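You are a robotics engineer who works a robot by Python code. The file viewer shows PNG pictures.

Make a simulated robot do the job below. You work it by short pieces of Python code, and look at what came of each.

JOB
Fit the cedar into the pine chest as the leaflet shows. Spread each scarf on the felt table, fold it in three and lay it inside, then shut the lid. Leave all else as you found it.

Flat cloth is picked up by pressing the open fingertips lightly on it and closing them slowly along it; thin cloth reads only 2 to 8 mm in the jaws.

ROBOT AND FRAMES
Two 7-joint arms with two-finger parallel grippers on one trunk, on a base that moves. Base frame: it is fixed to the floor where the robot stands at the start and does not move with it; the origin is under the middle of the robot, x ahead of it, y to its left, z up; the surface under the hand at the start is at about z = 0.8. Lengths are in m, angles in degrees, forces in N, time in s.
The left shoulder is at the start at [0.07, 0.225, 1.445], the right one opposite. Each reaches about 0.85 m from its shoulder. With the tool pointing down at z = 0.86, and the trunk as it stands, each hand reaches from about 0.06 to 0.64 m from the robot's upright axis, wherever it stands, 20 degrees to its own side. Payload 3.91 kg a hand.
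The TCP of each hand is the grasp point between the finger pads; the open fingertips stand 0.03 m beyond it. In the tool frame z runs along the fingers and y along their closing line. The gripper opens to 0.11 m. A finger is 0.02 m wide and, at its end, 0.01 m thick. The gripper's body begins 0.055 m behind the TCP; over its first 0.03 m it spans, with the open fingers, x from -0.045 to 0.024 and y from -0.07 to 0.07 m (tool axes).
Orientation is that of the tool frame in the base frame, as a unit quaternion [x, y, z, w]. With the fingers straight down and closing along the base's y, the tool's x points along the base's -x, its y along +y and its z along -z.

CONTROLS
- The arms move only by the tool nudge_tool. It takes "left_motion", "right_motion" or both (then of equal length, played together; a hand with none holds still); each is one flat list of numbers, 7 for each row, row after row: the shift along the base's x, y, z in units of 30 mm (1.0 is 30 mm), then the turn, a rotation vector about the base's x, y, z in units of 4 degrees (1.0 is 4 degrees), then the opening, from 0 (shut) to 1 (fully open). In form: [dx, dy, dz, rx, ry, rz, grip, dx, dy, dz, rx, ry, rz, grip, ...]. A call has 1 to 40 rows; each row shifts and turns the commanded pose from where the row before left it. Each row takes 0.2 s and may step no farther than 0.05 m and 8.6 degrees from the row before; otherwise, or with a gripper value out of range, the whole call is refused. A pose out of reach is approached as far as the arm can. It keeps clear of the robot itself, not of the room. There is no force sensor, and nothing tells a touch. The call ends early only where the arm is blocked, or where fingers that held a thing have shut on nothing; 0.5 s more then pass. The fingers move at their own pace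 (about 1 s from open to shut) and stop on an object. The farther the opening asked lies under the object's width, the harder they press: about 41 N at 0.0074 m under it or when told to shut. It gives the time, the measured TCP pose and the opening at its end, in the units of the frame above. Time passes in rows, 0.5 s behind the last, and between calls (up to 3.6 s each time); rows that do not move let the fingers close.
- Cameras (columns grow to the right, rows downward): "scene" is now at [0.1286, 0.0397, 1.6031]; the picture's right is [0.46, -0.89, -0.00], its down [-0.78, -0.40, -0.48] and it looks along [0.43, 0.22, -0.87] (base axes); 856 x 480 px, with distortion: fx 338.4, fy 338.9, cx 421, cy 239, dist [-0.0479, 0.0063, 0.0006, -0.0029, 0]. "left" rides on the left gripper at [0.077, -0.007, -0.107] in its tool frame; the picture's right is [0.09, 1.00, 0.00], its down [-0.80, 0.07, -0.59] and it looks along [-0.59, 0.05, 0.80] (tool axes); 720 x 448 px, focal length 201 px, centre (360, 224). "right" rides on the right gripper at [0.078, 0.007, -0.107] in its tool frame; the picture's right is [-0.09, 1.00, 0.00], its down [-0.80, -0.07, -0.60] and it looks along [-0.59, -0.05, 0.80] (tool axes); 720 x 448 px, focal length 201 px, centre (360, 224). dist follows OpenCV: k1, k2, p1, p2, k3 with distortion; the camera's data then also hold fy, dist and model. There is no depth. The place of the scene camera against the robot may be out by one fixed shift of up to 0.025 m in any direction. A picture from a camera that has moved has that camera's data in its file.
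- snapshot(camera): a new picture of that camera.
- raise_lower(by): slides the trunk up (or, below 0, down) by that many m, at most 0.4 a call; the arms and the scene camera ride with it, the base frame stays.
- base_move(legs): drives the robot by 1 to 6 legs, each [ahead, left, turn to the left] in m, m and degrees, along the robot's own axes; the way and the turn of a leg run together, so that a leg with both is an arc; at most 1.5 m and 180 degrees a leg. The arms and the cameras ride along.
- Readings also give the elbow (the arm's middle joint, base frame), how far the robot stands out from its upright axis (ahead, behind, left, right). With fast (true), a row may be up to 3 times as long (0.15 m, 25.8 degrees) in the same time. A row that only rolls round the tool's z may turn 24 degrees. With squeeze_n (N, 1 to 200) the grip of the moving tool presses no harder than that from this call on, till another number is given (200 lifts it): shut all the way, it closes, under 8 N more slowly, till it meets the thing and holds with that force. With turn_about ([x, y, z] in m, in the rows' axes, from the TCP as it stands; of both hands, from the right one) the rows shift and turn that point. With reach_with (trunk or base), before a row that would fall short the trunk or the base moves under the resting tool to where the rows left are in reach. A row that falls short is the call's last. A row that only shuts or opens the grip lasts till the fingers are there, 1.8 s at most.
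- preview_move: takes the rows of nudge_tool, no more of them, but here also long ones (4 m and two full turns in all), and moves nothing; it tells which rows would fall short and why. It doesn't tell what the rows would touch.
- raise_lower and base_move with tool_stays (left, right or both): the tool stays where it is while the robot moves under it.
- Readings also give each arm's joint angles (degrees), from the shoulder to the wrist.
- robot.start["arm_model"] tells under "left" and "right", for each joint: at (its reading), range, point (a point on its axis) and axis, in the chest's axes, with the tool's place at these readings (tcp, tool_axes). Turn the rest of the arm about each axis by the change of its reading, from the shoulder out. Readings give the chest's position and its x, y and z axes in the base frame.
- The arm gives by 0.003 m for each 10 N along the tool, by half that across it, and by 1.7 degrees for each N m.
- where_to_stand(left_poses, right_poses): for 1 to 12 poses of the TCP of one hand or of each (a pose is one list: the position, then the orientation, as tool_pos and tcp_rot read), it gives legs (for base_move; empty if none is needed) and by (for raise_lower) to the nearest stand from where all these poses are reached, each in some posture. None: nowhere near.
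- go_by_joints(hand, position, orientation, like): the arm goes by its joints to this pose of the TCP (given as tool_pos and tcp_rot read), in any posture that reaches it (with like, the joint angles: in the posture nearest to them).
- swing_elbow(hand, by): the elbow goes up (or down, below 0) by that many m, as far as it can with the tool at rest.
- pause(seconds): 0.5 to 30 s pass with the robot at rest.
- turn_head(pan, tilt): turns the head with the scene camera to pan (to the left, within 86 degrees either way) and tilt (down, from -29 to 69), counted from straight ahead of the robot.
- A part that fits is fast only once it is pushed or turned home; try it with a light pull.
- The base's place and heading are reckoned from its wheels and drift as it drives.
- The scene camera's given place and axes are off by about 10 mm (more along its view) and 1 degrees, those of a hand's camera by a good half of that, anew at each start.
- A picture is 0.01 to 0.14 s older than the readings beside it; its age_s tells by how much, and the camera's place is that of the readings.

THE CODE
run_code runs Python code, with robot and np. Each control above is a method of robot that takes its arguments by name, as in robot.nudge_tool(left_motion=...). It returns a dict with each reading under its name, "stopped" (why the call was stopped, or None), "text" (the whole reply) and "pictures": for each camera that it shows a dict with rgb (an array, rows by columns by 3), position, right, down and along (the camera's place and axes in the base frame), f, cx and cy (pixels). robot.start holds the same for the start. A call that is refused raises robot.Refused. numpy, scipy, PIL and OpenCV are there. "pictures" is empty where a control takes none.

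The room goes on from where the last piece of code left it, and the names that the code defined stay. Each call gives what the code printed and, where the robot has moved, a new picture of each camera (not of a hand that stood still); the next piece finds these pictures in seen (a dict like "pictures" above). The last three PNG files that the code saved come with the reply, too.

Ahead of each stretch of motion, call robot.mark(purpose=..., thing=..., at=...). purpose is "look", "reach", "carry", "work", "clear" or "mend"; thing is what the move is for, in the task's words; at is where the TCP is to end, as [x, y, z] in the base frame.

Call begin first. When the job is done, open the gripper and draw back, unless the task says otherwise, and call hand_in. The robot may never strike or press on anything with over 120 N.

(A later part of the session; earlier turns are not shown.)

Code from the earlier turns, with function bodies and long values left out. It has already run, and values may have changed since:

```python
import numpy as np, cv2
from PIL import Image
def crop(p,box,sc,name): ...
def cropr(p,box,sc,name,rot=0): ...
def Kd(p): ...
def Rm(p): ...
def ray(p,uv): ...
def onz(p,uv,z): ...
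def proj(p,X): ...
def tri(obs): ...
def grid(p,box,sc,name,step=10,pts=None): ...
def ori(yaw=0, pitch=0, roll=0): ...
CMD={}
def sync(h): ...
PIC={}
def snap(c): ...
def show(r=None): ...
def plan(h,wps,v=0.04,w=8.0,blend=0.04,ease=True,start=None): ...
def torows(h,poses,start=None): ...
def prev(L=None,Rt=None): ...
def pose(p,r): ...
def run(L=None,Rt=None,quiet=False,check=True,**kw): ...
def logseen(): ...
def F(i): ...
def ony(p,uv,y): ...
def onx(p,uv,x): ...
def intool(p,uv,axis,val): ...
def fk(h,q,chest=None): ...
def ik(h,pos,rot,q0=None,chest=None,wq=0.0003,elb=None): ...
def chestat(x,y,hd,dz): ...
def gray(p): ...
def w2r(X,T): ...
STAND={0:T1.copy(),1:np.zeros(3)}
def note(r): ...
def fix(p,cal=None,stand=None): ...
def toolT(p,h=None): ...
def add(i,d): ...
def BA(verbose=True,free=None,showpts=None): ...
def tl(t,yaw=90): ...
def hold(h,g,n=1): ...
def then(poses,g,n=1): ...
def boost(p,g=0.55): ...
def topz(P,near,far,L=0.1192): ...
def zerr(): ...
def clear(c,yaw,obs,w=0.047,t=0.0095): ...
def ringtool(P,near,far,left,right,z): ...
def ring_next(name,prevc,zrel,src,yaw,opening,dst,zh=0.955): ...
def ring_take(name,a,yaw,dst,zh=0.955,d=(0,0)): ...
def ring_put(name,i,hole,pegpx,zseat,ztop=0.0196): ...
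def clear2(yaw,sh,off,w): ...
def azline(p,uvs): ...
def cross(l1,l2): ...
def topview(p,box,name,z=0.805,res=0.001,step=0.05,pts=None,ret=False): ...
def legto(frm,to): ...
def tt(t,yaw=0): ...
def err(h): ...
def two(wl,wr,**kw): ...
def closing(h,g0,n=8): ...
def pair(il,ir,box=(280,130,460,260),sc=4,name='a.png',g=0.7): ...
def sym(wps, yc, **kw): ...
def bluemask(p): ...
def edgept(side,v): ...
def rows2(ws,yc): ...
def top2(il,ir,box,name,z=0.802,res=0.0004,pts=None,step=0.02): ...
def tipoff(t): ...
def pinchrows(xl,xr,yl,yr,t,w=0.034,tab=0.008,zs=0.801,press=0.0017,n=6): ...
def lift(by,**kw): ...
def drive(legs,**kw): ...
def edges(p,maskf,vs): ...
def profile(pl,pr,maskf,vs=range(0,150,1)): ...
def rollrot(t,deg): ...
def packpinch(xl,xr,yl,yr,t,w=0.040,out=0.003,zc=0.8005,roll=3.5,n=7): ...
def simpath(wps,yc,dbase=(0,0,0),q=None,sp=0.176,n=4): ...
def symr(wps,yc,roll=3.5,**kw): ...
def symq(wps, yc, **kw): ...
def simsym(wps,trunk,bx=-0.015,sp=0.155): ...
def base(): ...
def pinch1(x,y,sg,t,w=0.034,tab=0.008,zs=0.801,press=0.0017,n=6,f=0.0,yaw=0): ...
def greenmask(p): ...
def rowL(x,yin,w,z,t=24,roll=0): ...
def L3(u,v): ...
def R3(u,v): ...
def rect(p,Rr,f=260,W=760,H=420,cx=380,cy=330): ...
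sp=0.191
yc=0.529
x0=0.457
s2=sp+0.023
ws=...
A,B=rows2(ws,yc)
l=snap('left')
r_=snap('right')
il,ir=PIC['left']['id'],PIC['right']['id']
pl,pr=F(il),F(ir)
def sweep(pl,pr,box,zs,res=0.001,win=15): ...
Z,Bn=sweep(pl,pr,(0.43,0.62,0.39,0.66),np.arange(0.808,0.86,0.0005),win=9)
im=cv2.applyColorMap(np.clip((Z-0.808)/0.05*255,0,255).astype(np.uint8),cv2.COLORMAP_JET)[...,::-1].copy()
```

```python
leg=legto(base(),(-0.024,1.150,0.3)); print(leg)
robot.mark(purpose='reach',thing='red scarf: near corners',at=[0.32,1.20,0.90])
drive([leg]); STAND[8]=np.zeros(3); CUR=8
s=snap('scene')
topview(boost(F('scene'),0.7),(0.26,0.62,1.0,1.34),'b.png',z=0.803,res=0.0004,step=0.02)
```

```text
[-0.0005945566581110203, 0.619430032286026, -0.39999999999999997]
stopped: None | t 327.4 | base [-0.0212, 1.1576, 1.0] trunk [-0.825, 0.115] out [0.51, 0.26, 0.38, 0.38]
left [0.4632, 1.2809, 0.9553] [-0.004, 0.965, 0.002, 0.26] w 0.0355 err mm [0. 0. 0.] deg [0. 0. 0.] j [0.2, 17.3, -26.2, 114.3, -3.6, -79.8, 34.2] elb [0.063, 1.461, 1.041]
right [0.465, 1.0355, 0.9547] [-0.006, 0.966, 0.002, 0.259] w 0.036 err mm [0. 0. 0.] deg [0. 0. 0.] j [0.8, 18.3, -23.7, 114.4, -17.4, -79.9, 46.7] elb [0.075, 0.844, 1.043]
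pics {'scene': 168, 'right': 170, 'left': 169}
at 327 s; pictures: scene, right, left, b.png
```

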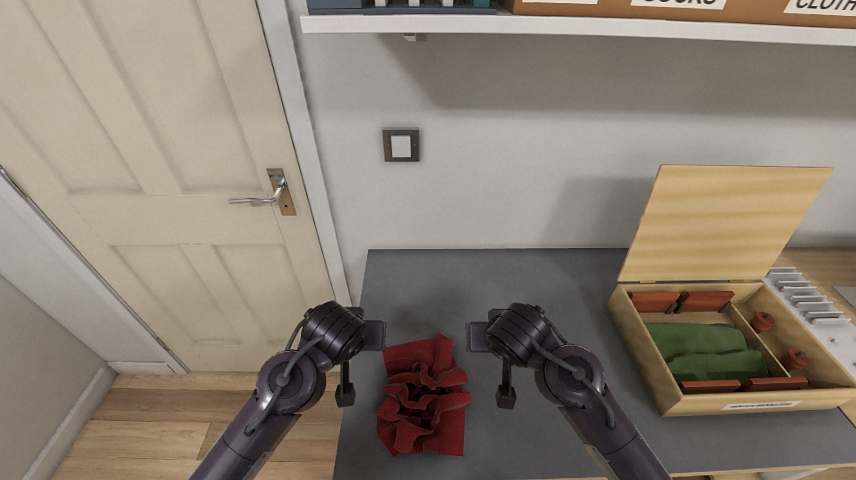

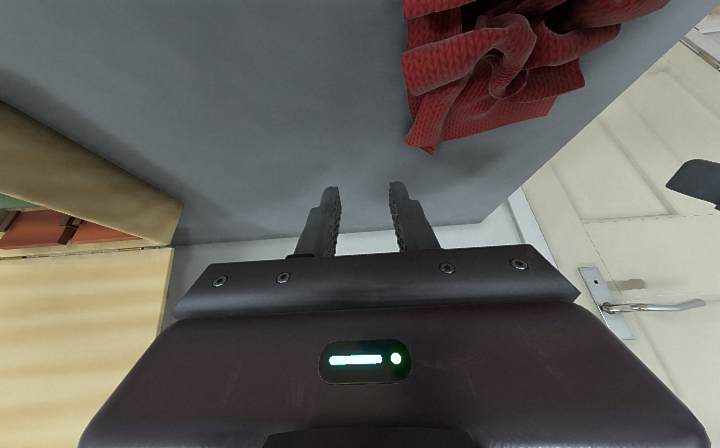

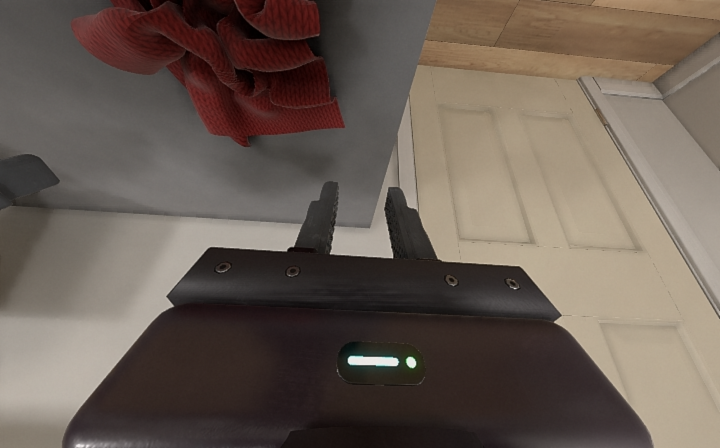

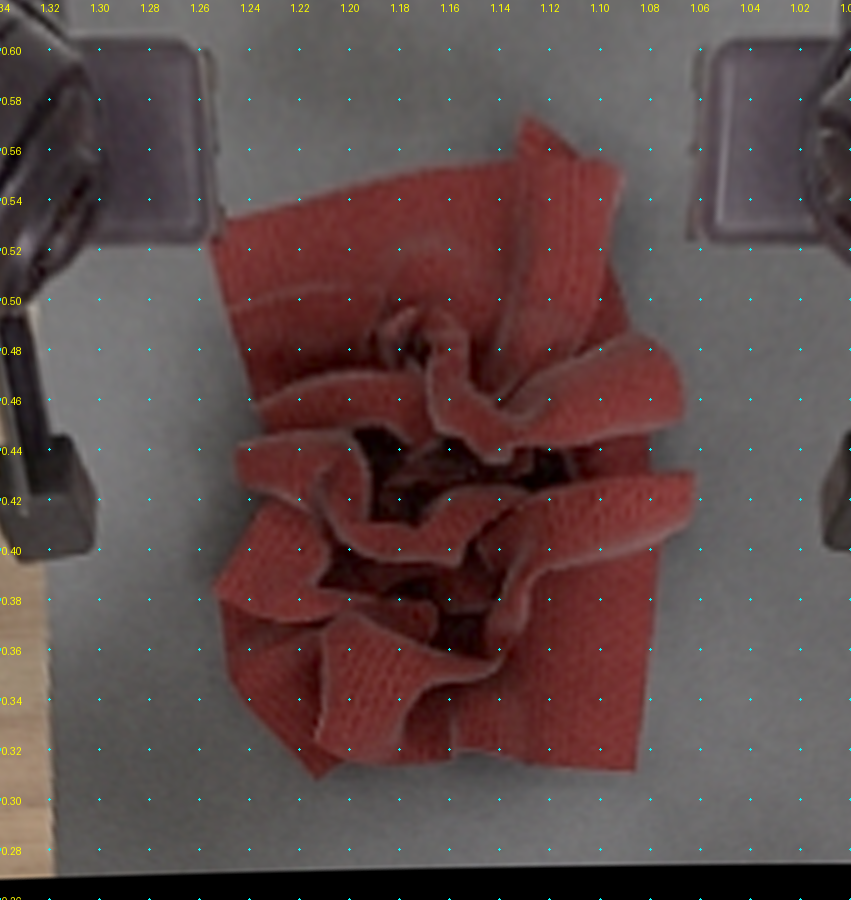

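```python
g=0.038/0.11
A,B=two([((0.37,1.268,0.935),tt(32),g),((0.320,1.255,0.895),tt(29),g)],[((0.37,1.085,0.935),tt(32),g),((0.320,1.108,0.890),tt(29),g)],v=0.03)
print(len(A),prev(A,B))
run(A,B)
l=snap('left'); r_=snap('right')
il,ir=PIC['left']['id'],PIC['right']['id']
top2(il,ir,(0.27,0.42,1.04,1.30),'a.png',z=0.801,res=0.00025)
```

```text
8 every row is in reach
stopped: None | t 329.5 | base [-0.0212, 1.1577, 1.0] trunk [-0.825, 0.115] out [0.37, 0.26, 0.5, 0.46]
left [0.3199, 1.256, 0.8948] [0.001, 0.968, 0.0, 0.251] w 0.0385 err mm [-0.1  1.  -0.2] deg [ 0.  -0.1 -0.1] j [10.2, 45.4, -71.6, 124.2, 21.2, -74.6, 55.6] elb [0.088, 1.581, 1.11]
right [0.3199, 1.1089, 0.8908] [-0.001, 0.968, 0.001, 0.252] w 0.036 err mm [-0.1  0.9  0.8] deg [ 0.1 -0.2  0.1] j [23.6, 39.0, -82.4, 119.9, 5.5, -80.7, 79.3] elb [0.154, 0.758, 1.1059]
pics {'scene': 171, 'right': 170, 'left': 169}
at 329 s; pictures: scene, right, left, a.png
```

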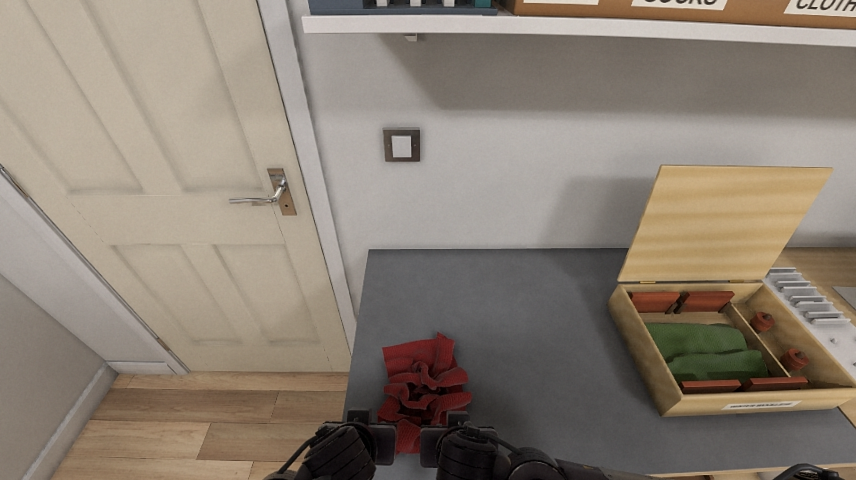

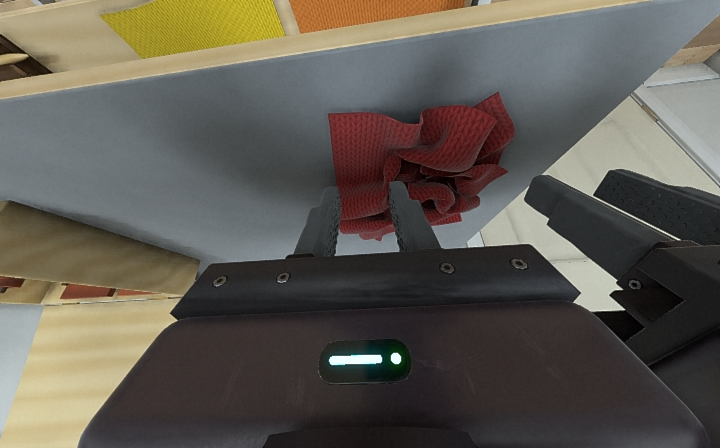

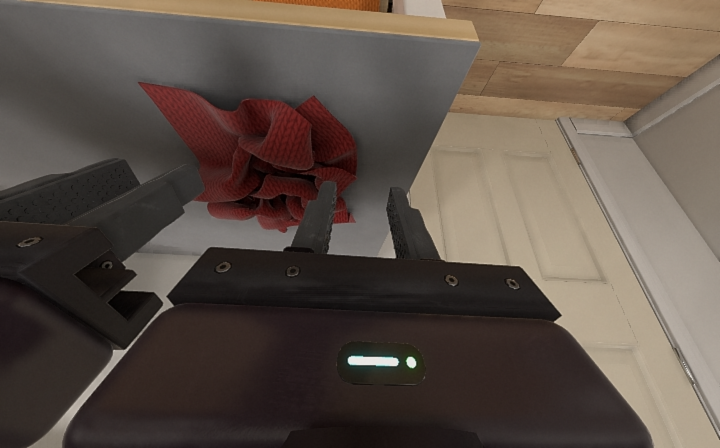

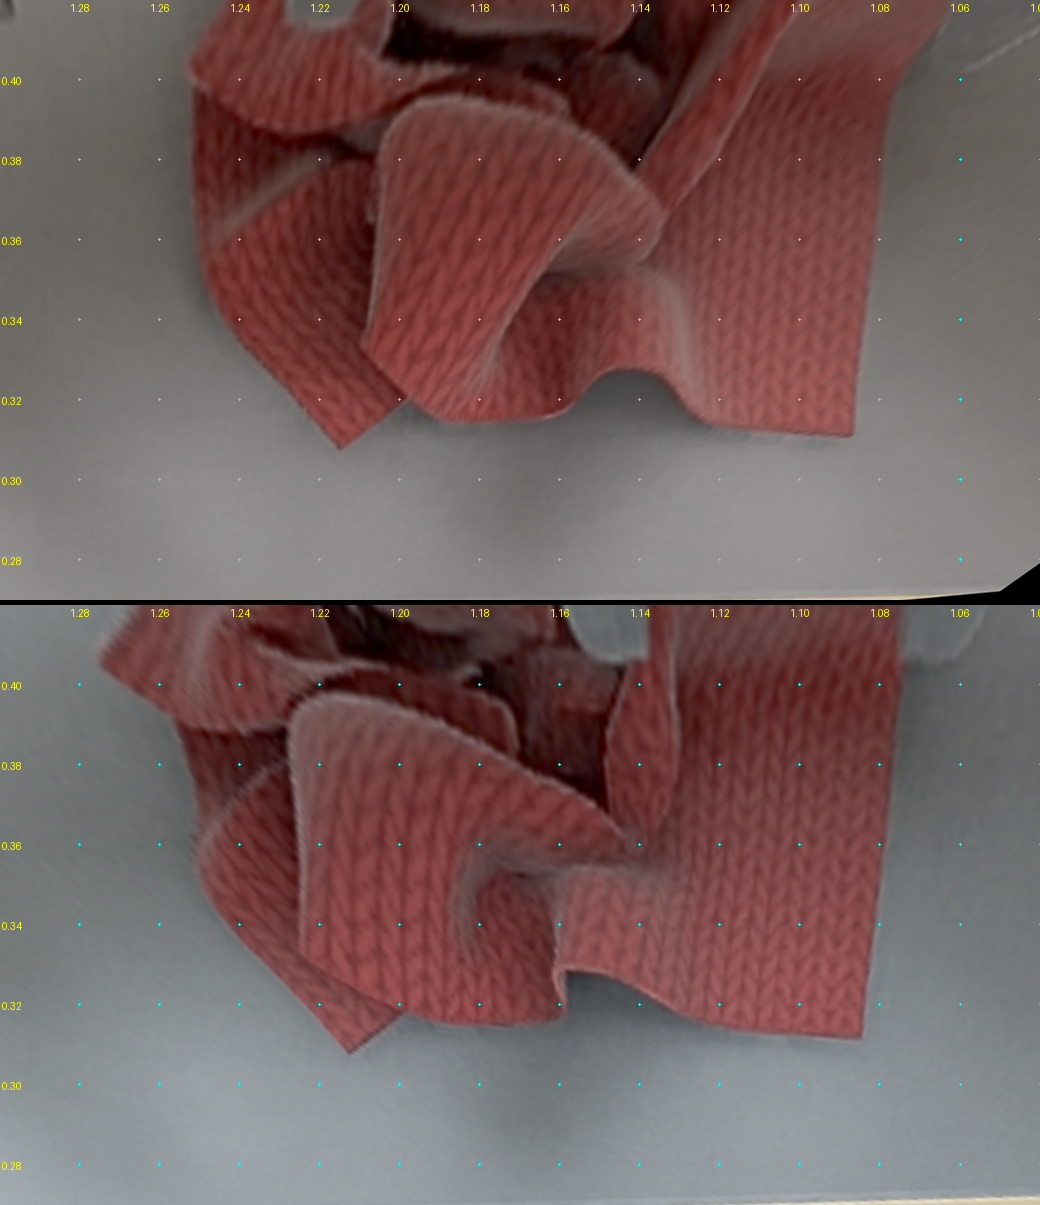

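```python
dr,cr=pinch1(0.3245,1.084-0.0009,-1,26,w=0.038,tab=0.011,press=0.0028,n=8,f=0.0)
c=dr[-1][0]; print(c)
g=0.038/0.11
Rr=[(c+[0,-0.003,0.045],tt(28),g),(c+[0,-0.001,0.026],tt(27),g)]+dr+[dr[-1]]+cr+[cr[-1]]
robot.mark(purpose='reach',thing='red scarf: right near corner',at=[float(v) for v in c])
run(None,Rr)
r_=snap('right')
grid(boost(F('right'),0.7),(285,140,425,260),7,'c.png',10)
```

```text
[0.3203 1.1131 0.8295]
stopped: None | t 334.0 | base [-0.0212, 1.1577, 1.0] trunk [-0.825, 0.115] out [0.37, 0.26, 0.5, 0.45]
left [0.32, 1.2563, 0.8953] [0.002, 0.968, 0.0, 0.251] w 0.0385 err mm [0.  1.3 0.3] deg [ 0.1 -0.1 -0.2] j [9.7, 45.3, -71.0, 124.2, 20.9, -74.6, 55.5] elb [0.086, 1.581, 1.11]
right [0.3205, 1.1144, 0.8327] [0.001, 0.974, 0.0, 0.226] w 0.0022 err mm [0.2 1.3 3.2] deg [ 0.  -0.1 -0.1] j [19.4, 34.8, -80.4, 109.4, 5.2, -74.3, 77.9] elb [0.142, 0.777, 1.088]
pics {'scene': 171, 'right': 173, 'left': 172}
at 334 s; pictures: scene, right, c.png
```

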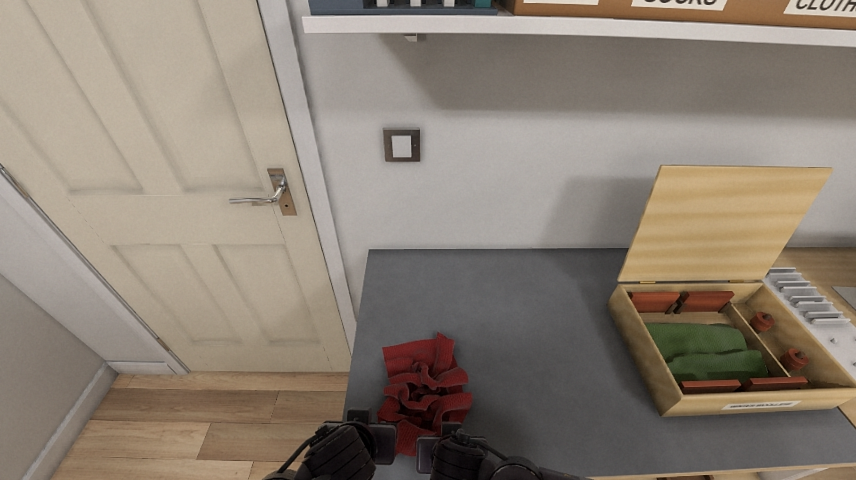

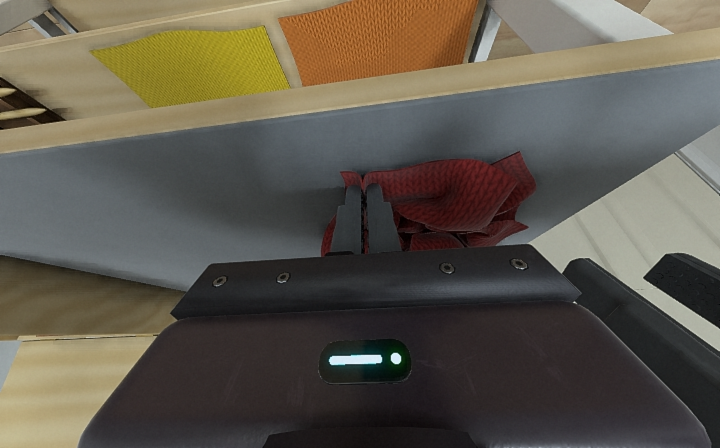

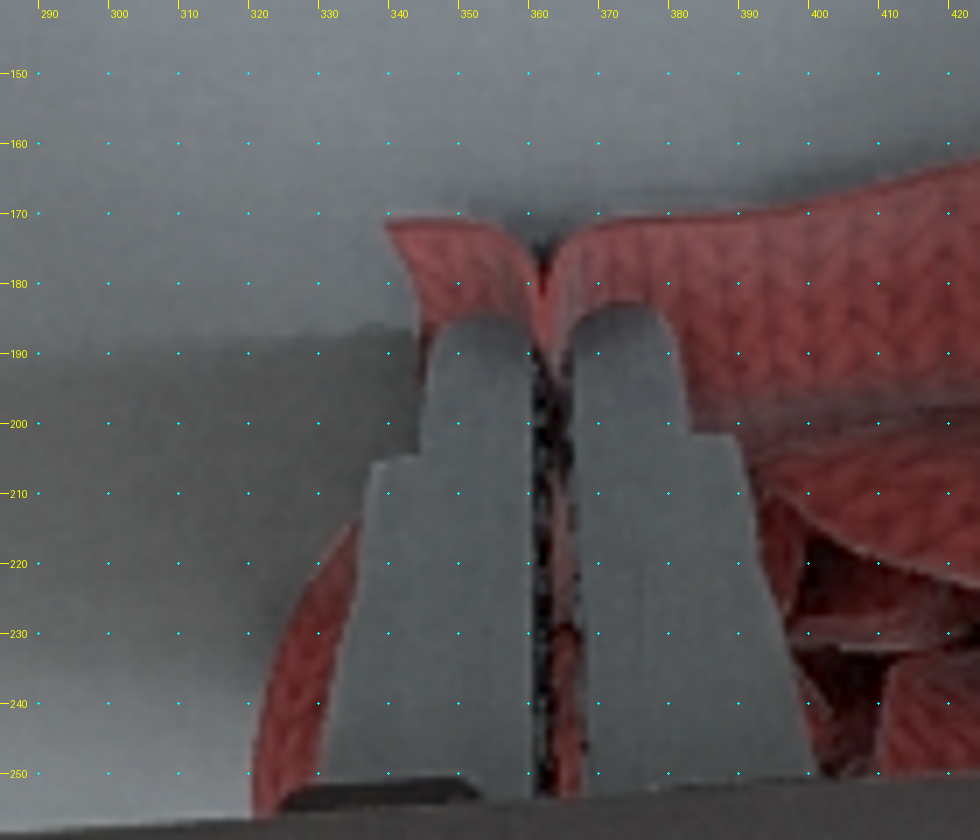

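```python
A,B=two([((0.316,1.205,0.878),tt(28),0.038/0.11,0.012)],[((0.319,1.108,0.839),tt(26),0,0.01),((0.312,1.034,0.840),tt(26),0,0.016)],blend=0.005)
robot.mark(purpose='work',thing='red scarf: draw the near edge straight',at=[0.312,1.034,0.84])
run(A,B)
l=snap('left'); r_=snap('right')
il,ir=PIC['left']['id'],PIC['right']['id']
top2(il,ir,(0.27,0.42,1.01,1.29),'a.png',z=0.801,res=0.00025)
```

```text
stopped: None | t 335.9 | base [-0.0212, 1.1577, 1.0] trunk [-0.825, 0.115] out [0.36, 0.26, 0.45, 0.51]
left [0.3165, 1.2058, 0.8781] [0.001, 0.97, 0.001, 0.242] w 0.0385 err mm [0.5 0.8 0.1] deg [ 0.1 -0.  -0.1] j [18.6, 36.4, -82.2, 117.1, 25.0, -78.6, 58.2] elb [0.126, 1.544, 1.091]
right [0.3119, 1.0349, 0.8402] [0.0, 0.974, 0.0, 0.225] w 0.0022 err mm [-0.1  0.9  0.2] deg [ 0. -0.  0.] j [13.3, 49.6, -73.7, 117.9, 1.2, -67.4, 79.2] elb [0.108, 0.715, 1.128]
pics {'scene': 171, 'right': 174, 'left': 172}
at 336 s; pictures: scene, right, left, a.png
```

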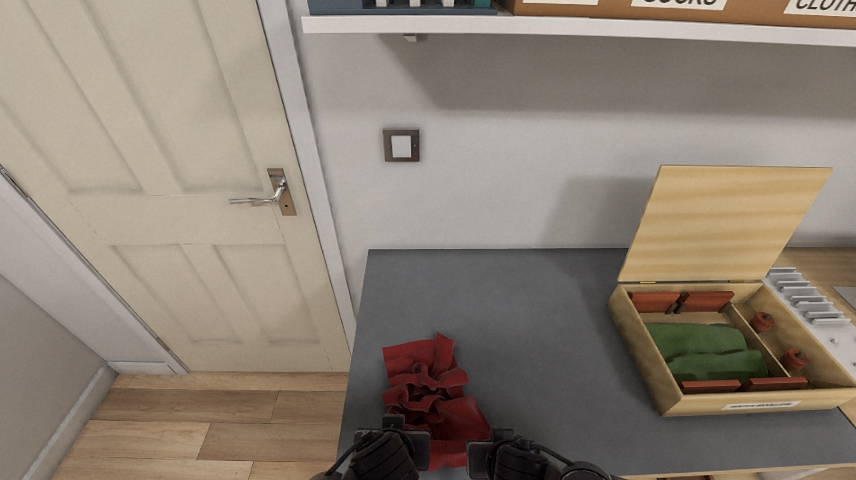

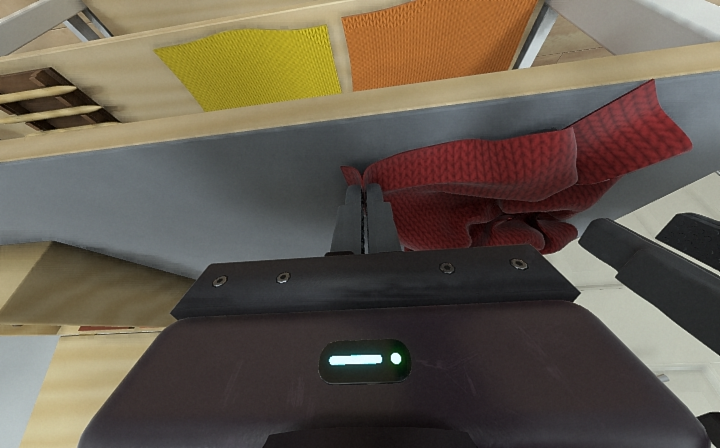

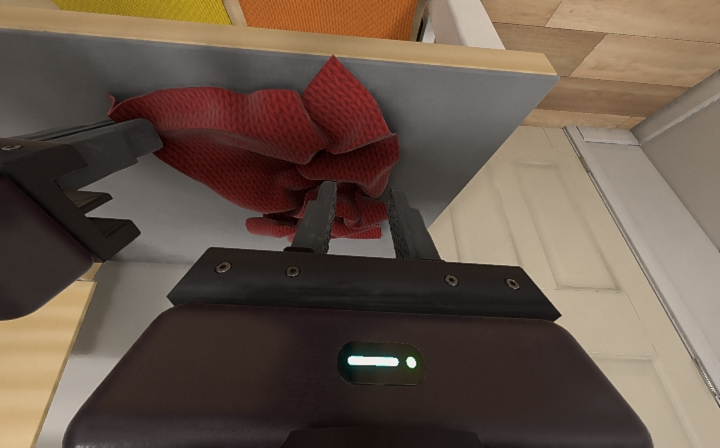

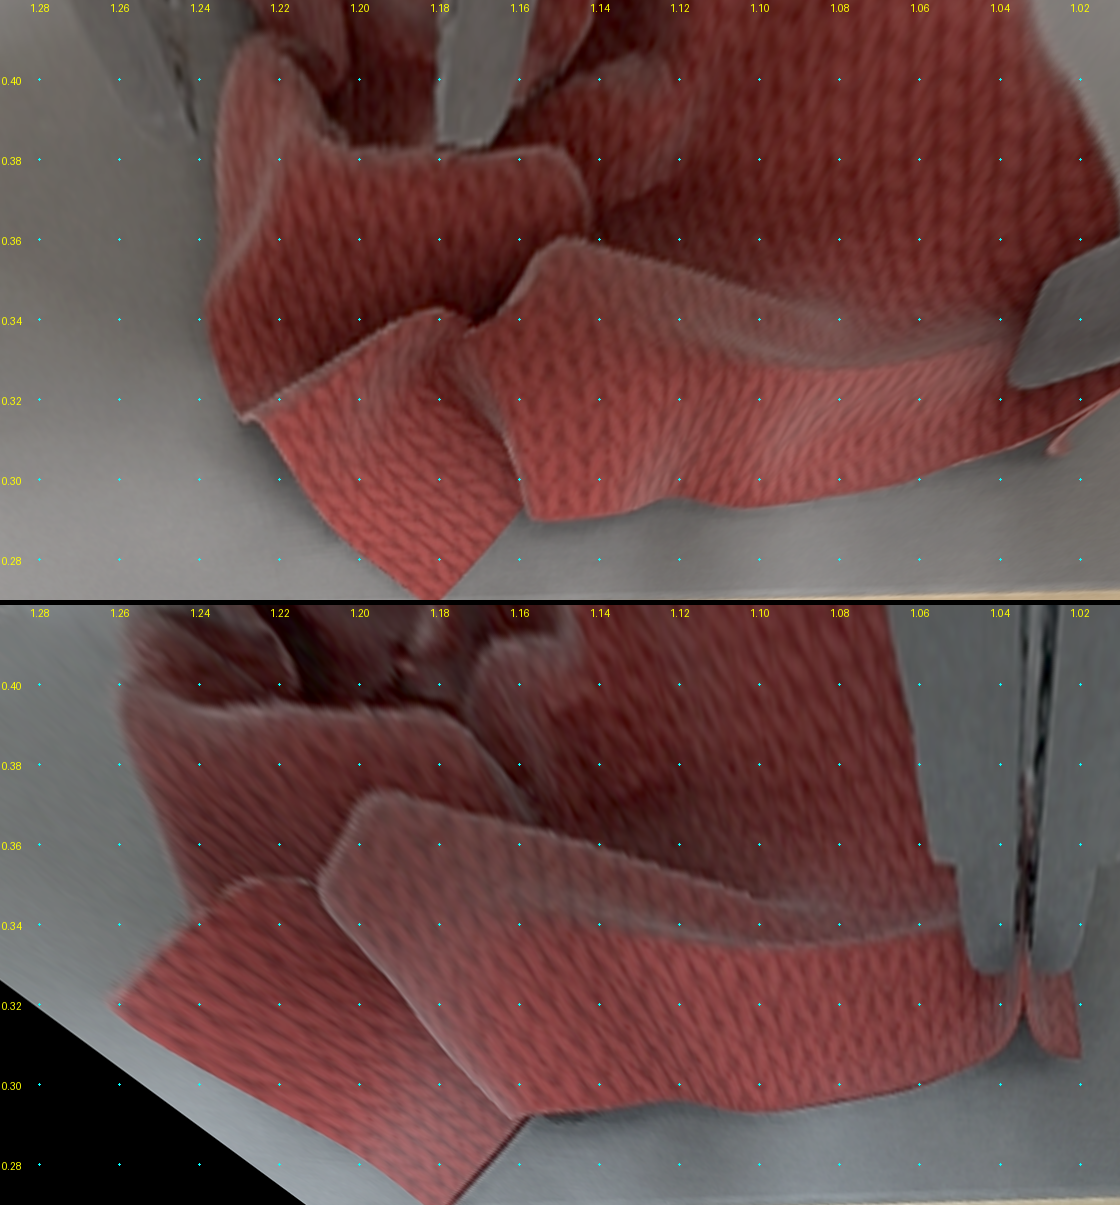

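```python
pl,pr=F(il),F(ir)
print('corner',tri([(pl,(333,55)),(pr,(654,80))]))
print('ridge end',tri([(pl,(397,134)),(pr,(692,147))]))
print('overlap',tri([(pl,(301,97)),(pr,(571,128))]))
top2(il,ir,(0.25,0.35,1.12,1.26),'a.png',z=0.801,res=0.00015,step=0.01)
grid(boost(pl,0.7),(270,40,420,200),6,'b.png',10)
grid(boost(pr,0.7),(540,60,710,220),6,'c.png',10)
```

```text
corner (array([0.2684, 1.1825, 0.8004]), [0.00013891344112564928, 0.00013891344112570866])
ridge end (array([0.3011, 1.2272, 0.8175]), [0.0011367424936590232, 0.00113674249365898])
overlap (array([0.2918, 1.1607, 0.8029]), [0.0008201470470829838, 0.0008201470470829311])
at 336 s; pictures: a.png, b.png, c.png
```

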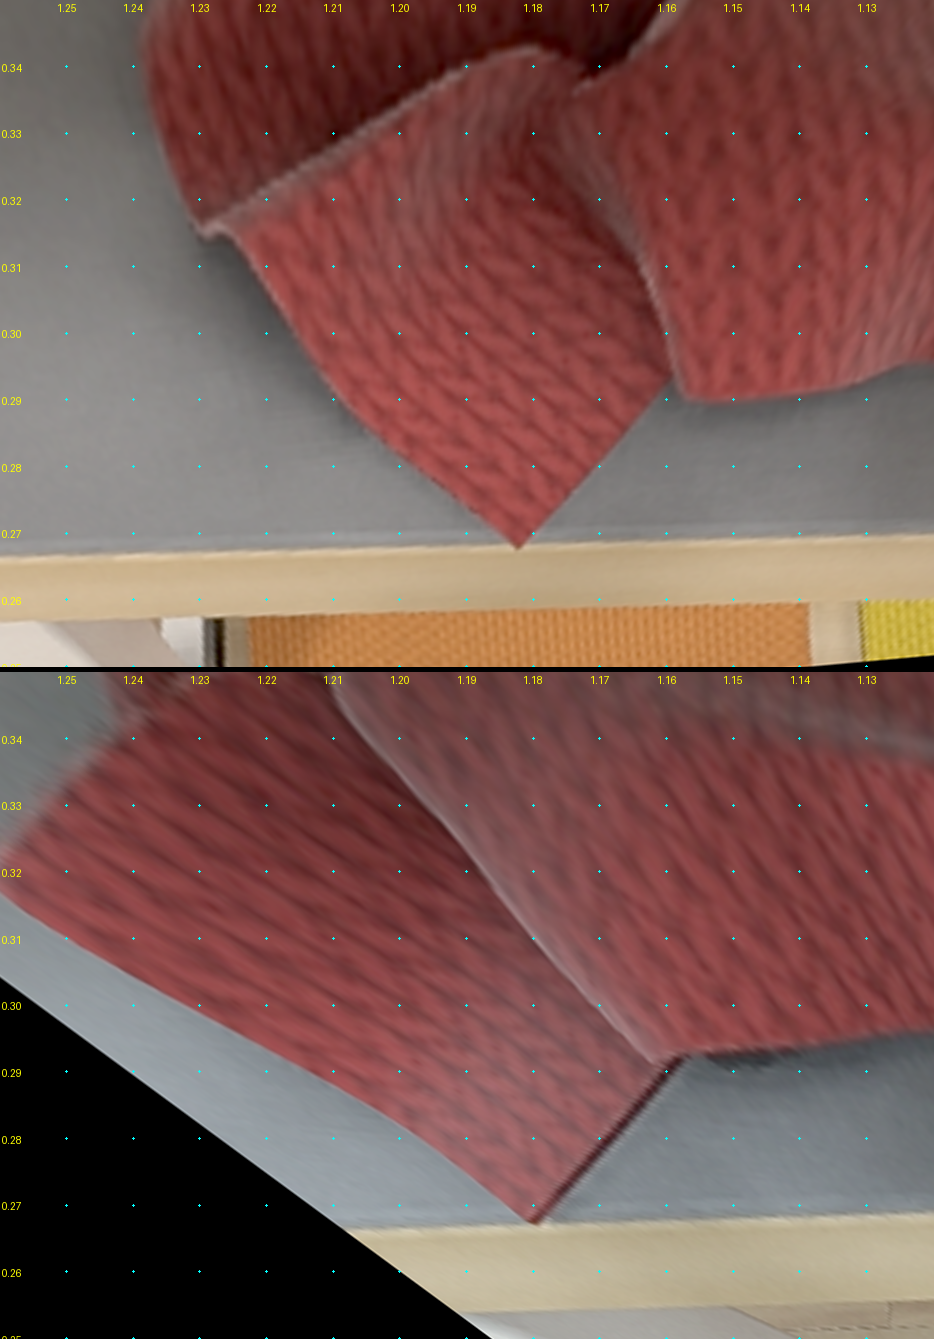

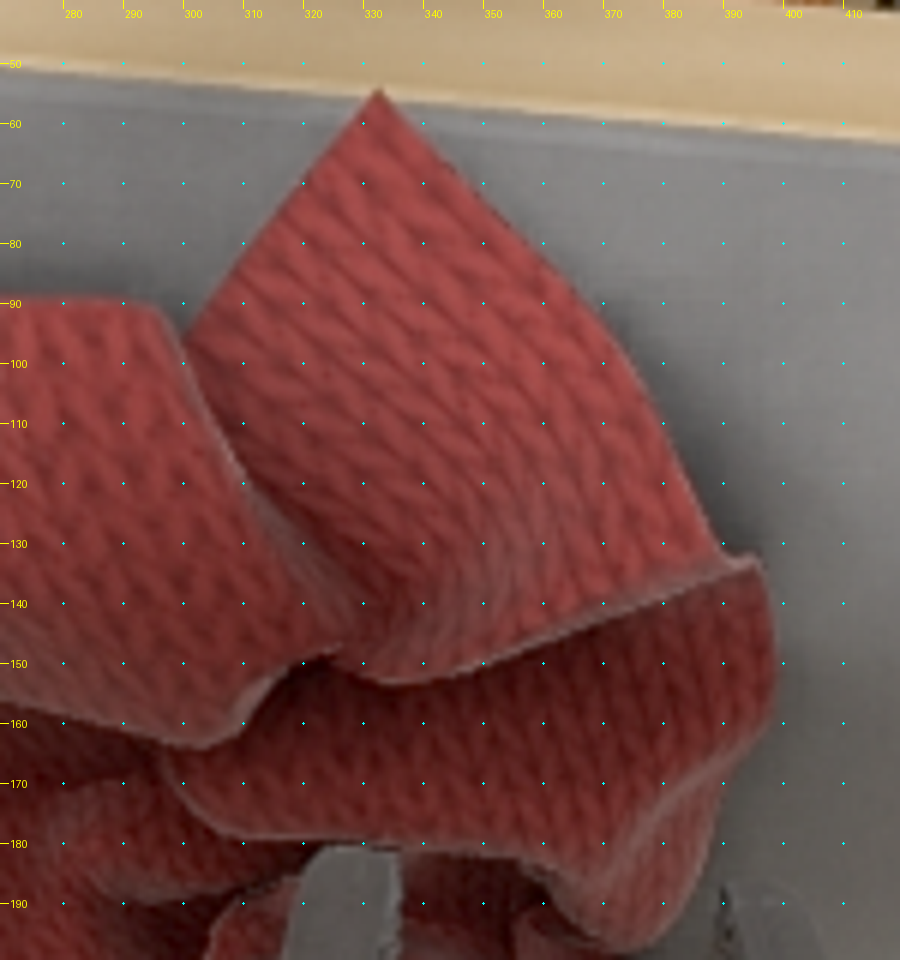

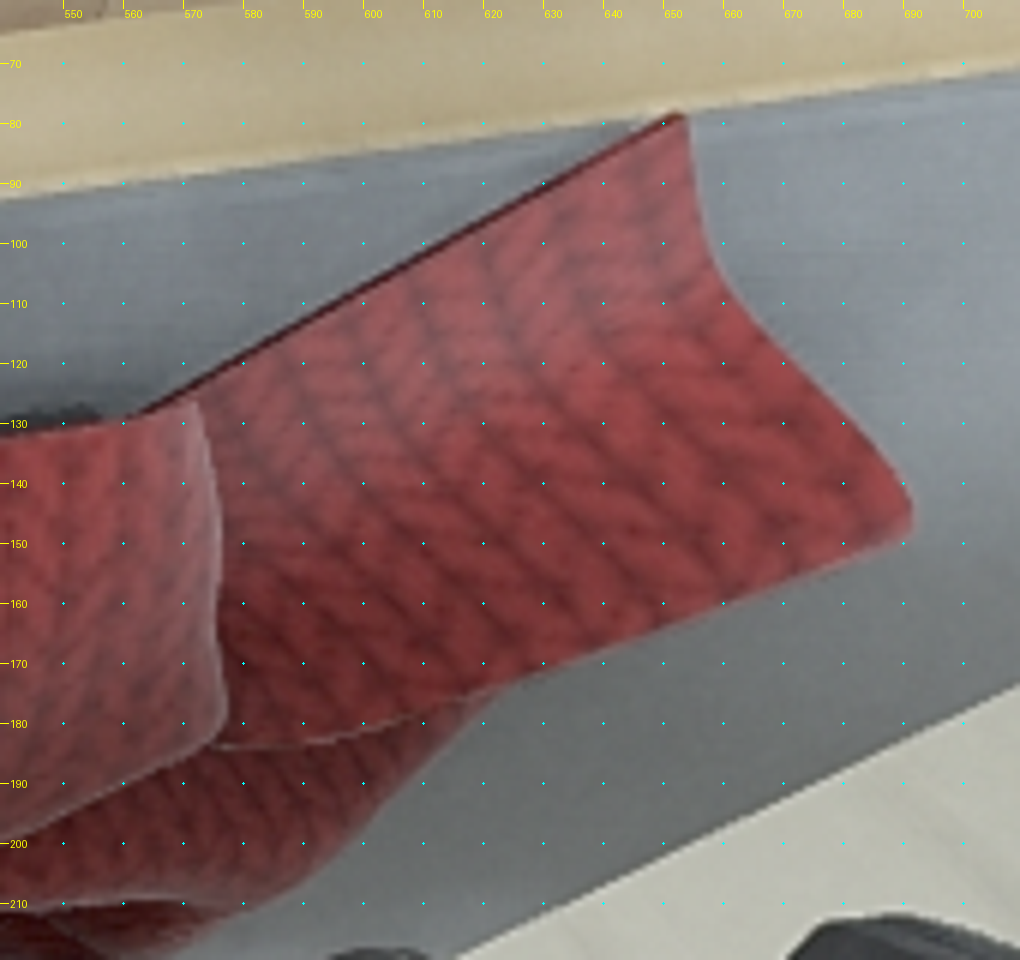

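```python
dl,cl=pinch1(0.2912,1.211-0.0008,1,27,w=0.030,tab=0.010,press=0.0022,n=7,f=0.0)
c=dl[-1][0]; print(c)
g=0.030/0.11
Lr=[(np.array([0.303,1.195,0.873]),tt(28),0.034/0.11),(c+[0.002,0.002,0.030],tt(27),g),(c+[-0.001,0,0.020],tt(27),g)]+dl+[dl[-1]]+cl+[cl[-1]]
print(prev(Lr,None))
robot.mark(purpose='reach',thing='red scarf: left near corner',at=[float(v) for v in c])
run(Lr,None)
l=snap('left'); r_=snap('right')
grid(boost(F('left'),0.7),(300,130,440,260),7,'b.png',10)
grid(boost(F('right'),0.7),(500,60,680,240),6,'c.png',10)
```

```text
[0.2865 1.1852 0.8301]
every row is in reach
stopped: None | t 341.3 | base [-0.0212, 1.1577, 1.0] trunk [-0.825, 0.115] out [0.35, 0.26, 0.43, 0.51]
left [0.287, 1.1841, 0.8325] [0.001, 0.972, -0.003, 0.233] w 0.0015 err mm [ 0.5 -1.1  2.4] deg [-0.3  0.  -0.2] j [21.4, 32.1, -92.4, 109.7, 28.9, -75.2, 63.1] elb [0.139, 1.524, 1.083]
right [0.312, 1.0344, 0.8408] [0.0, 0.974, 0.0, 0.225] w 0.0022 err mm [0.  0.4 0.8] deg [ 0. -0.  0.] j [13.1, 49.6, -73.4, 118.0, 0.9, -67.5, 79.3] elb [0.107, 0.715, 1.128]
pics {'scene': 171, 'right': 176, 'left': 175}
at 341 s; pictures: scene, left, b.png, c.png
```

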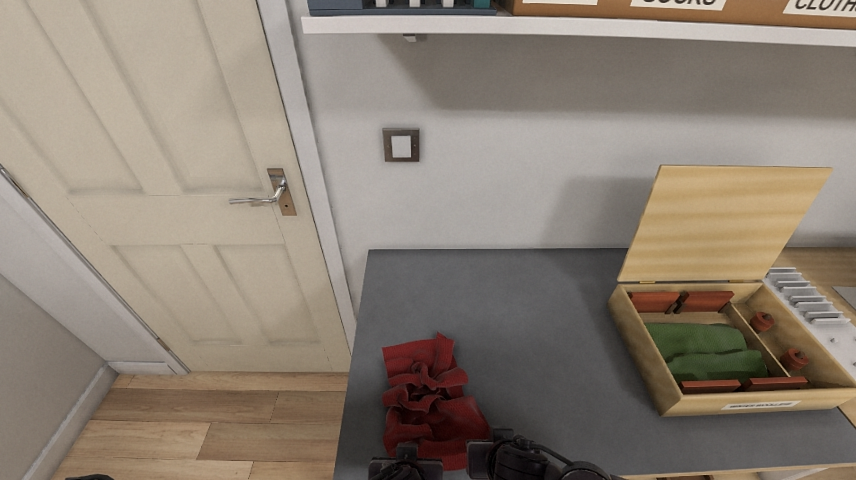

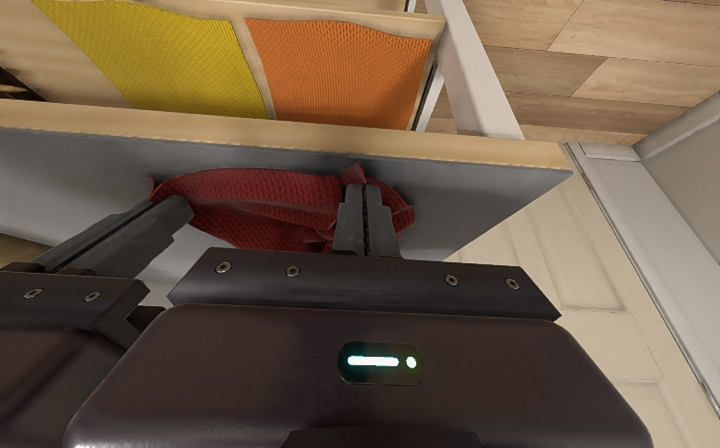

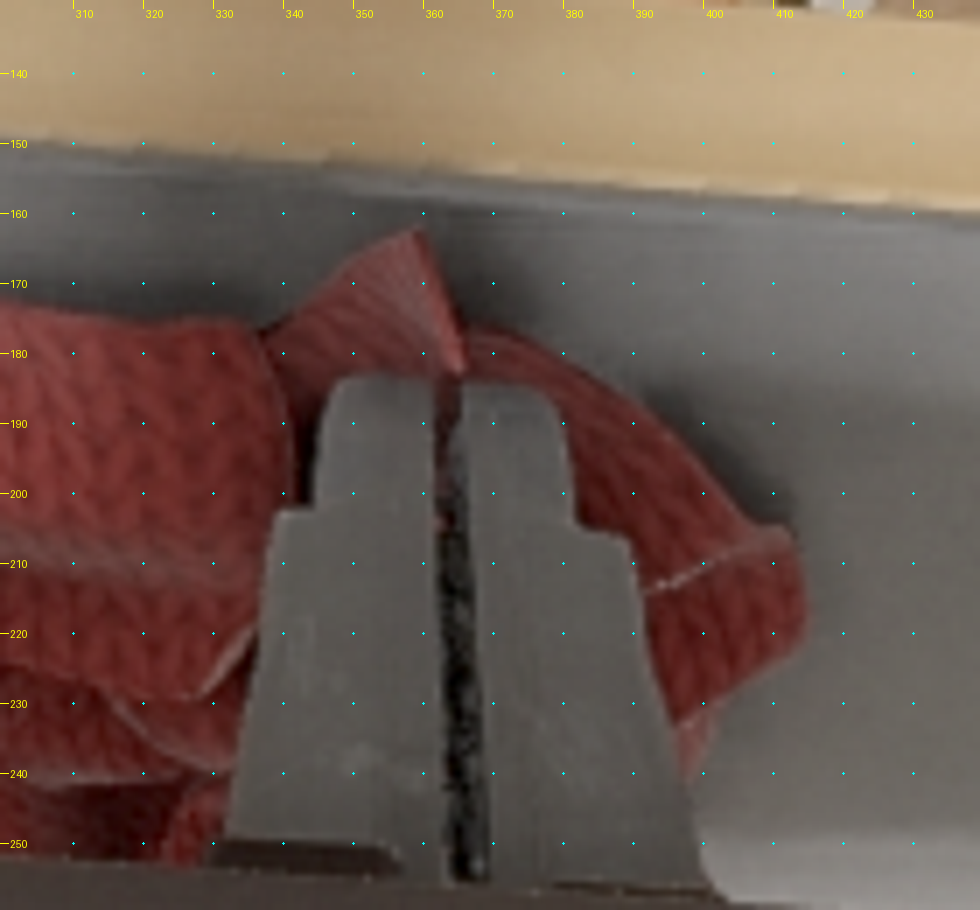

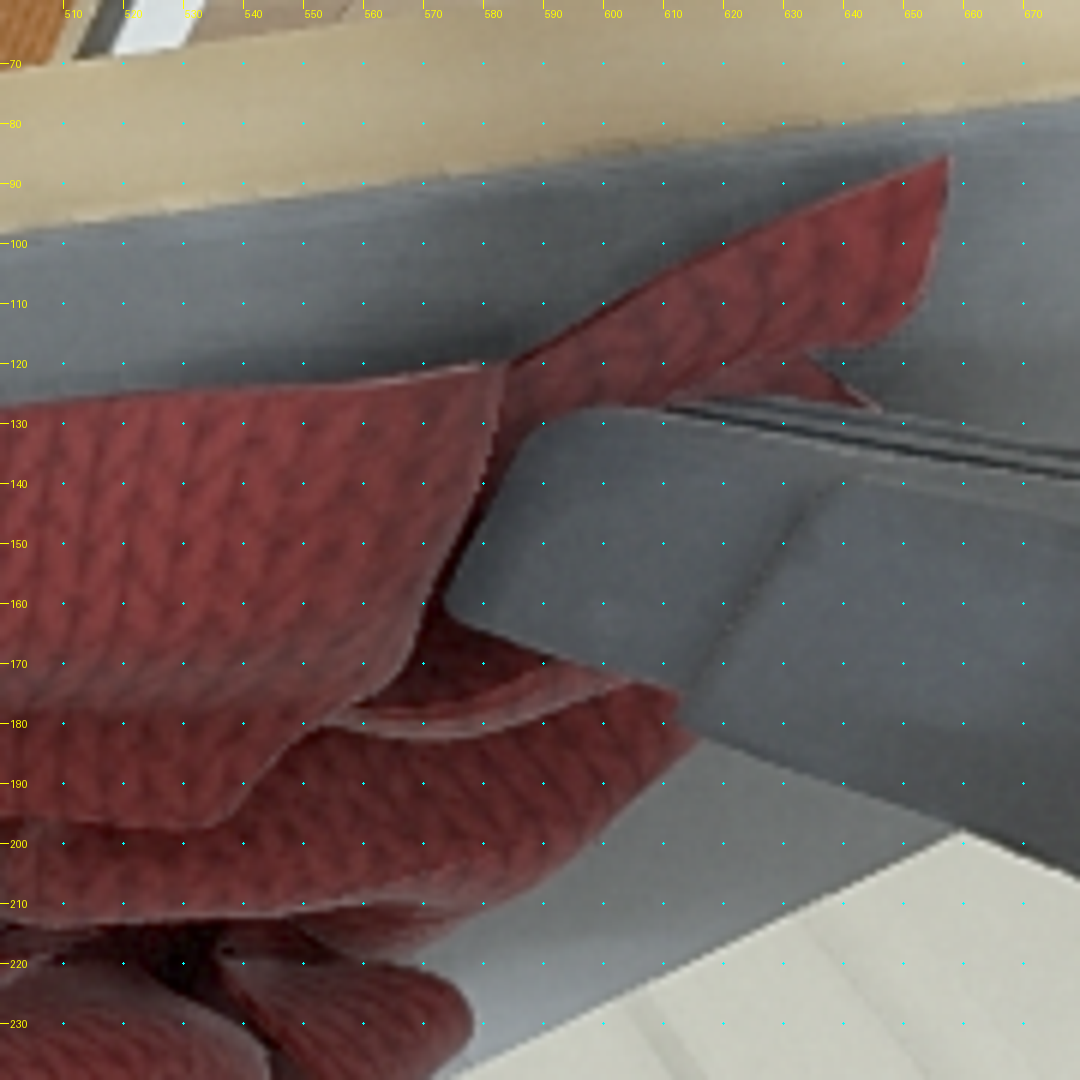

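```python
A,B=two([((0.288,1.186,0.845),tt(28),0,0.008),((0.325,1.208,0.895),tt(33),0,0.016)],[((0.313,1.035,0.848),tt(27),0,0.008),((0.330,1.046,0.895),tt(33),0,0.016)],blend=0.01)
robot.mark(purpose='work',thing='red scarf: lift to unfurl it',at=[0.73,1.22,1.30])
run(A,B)
l=snap('left'); r_=snap('right')
grid(boost(F('left'),0.7),(280,90,440,260),6,'b.png',10)
grid(boost(F('right'),0.7),(480,60,680,240),5,'c.png',10)
```

```text
stopped: None | t 343.5 | base [-0.0212, 1.1577, 1.0] trunk [-0.825, 0.115] out [0.38, 0.26, 0.46, 0.51]
left [0.3255, 1.2093, 0.8947] [-0.001, 0.959, -0.001, 0.284] w 0.0015 err mm [ 0.5  1.3 -0.3] deg [-0.1  0.   0.1] j [30.7, 38.1, -95.7, 119.0, 32.8, -78.9, 61.5] elb [0.168, 1.552, 1.116]
right [0.3309, 1.0461, 0.8951] [-0.001, 0.959, 0.0, 0.282] w 0.0022 err mm [0.9 0.1 0.1] deg [-0.   0.2  0.1] j [26.3, 51.4, -87.2, 124.6, 15.3, -72.9, 74.2] elb [0.145, 0.71, 1.149]
pics {'scene': 171, 'right': 178, 'left': 177}
at 344 s; pictures: scene, right, left, b.png, c.png
```

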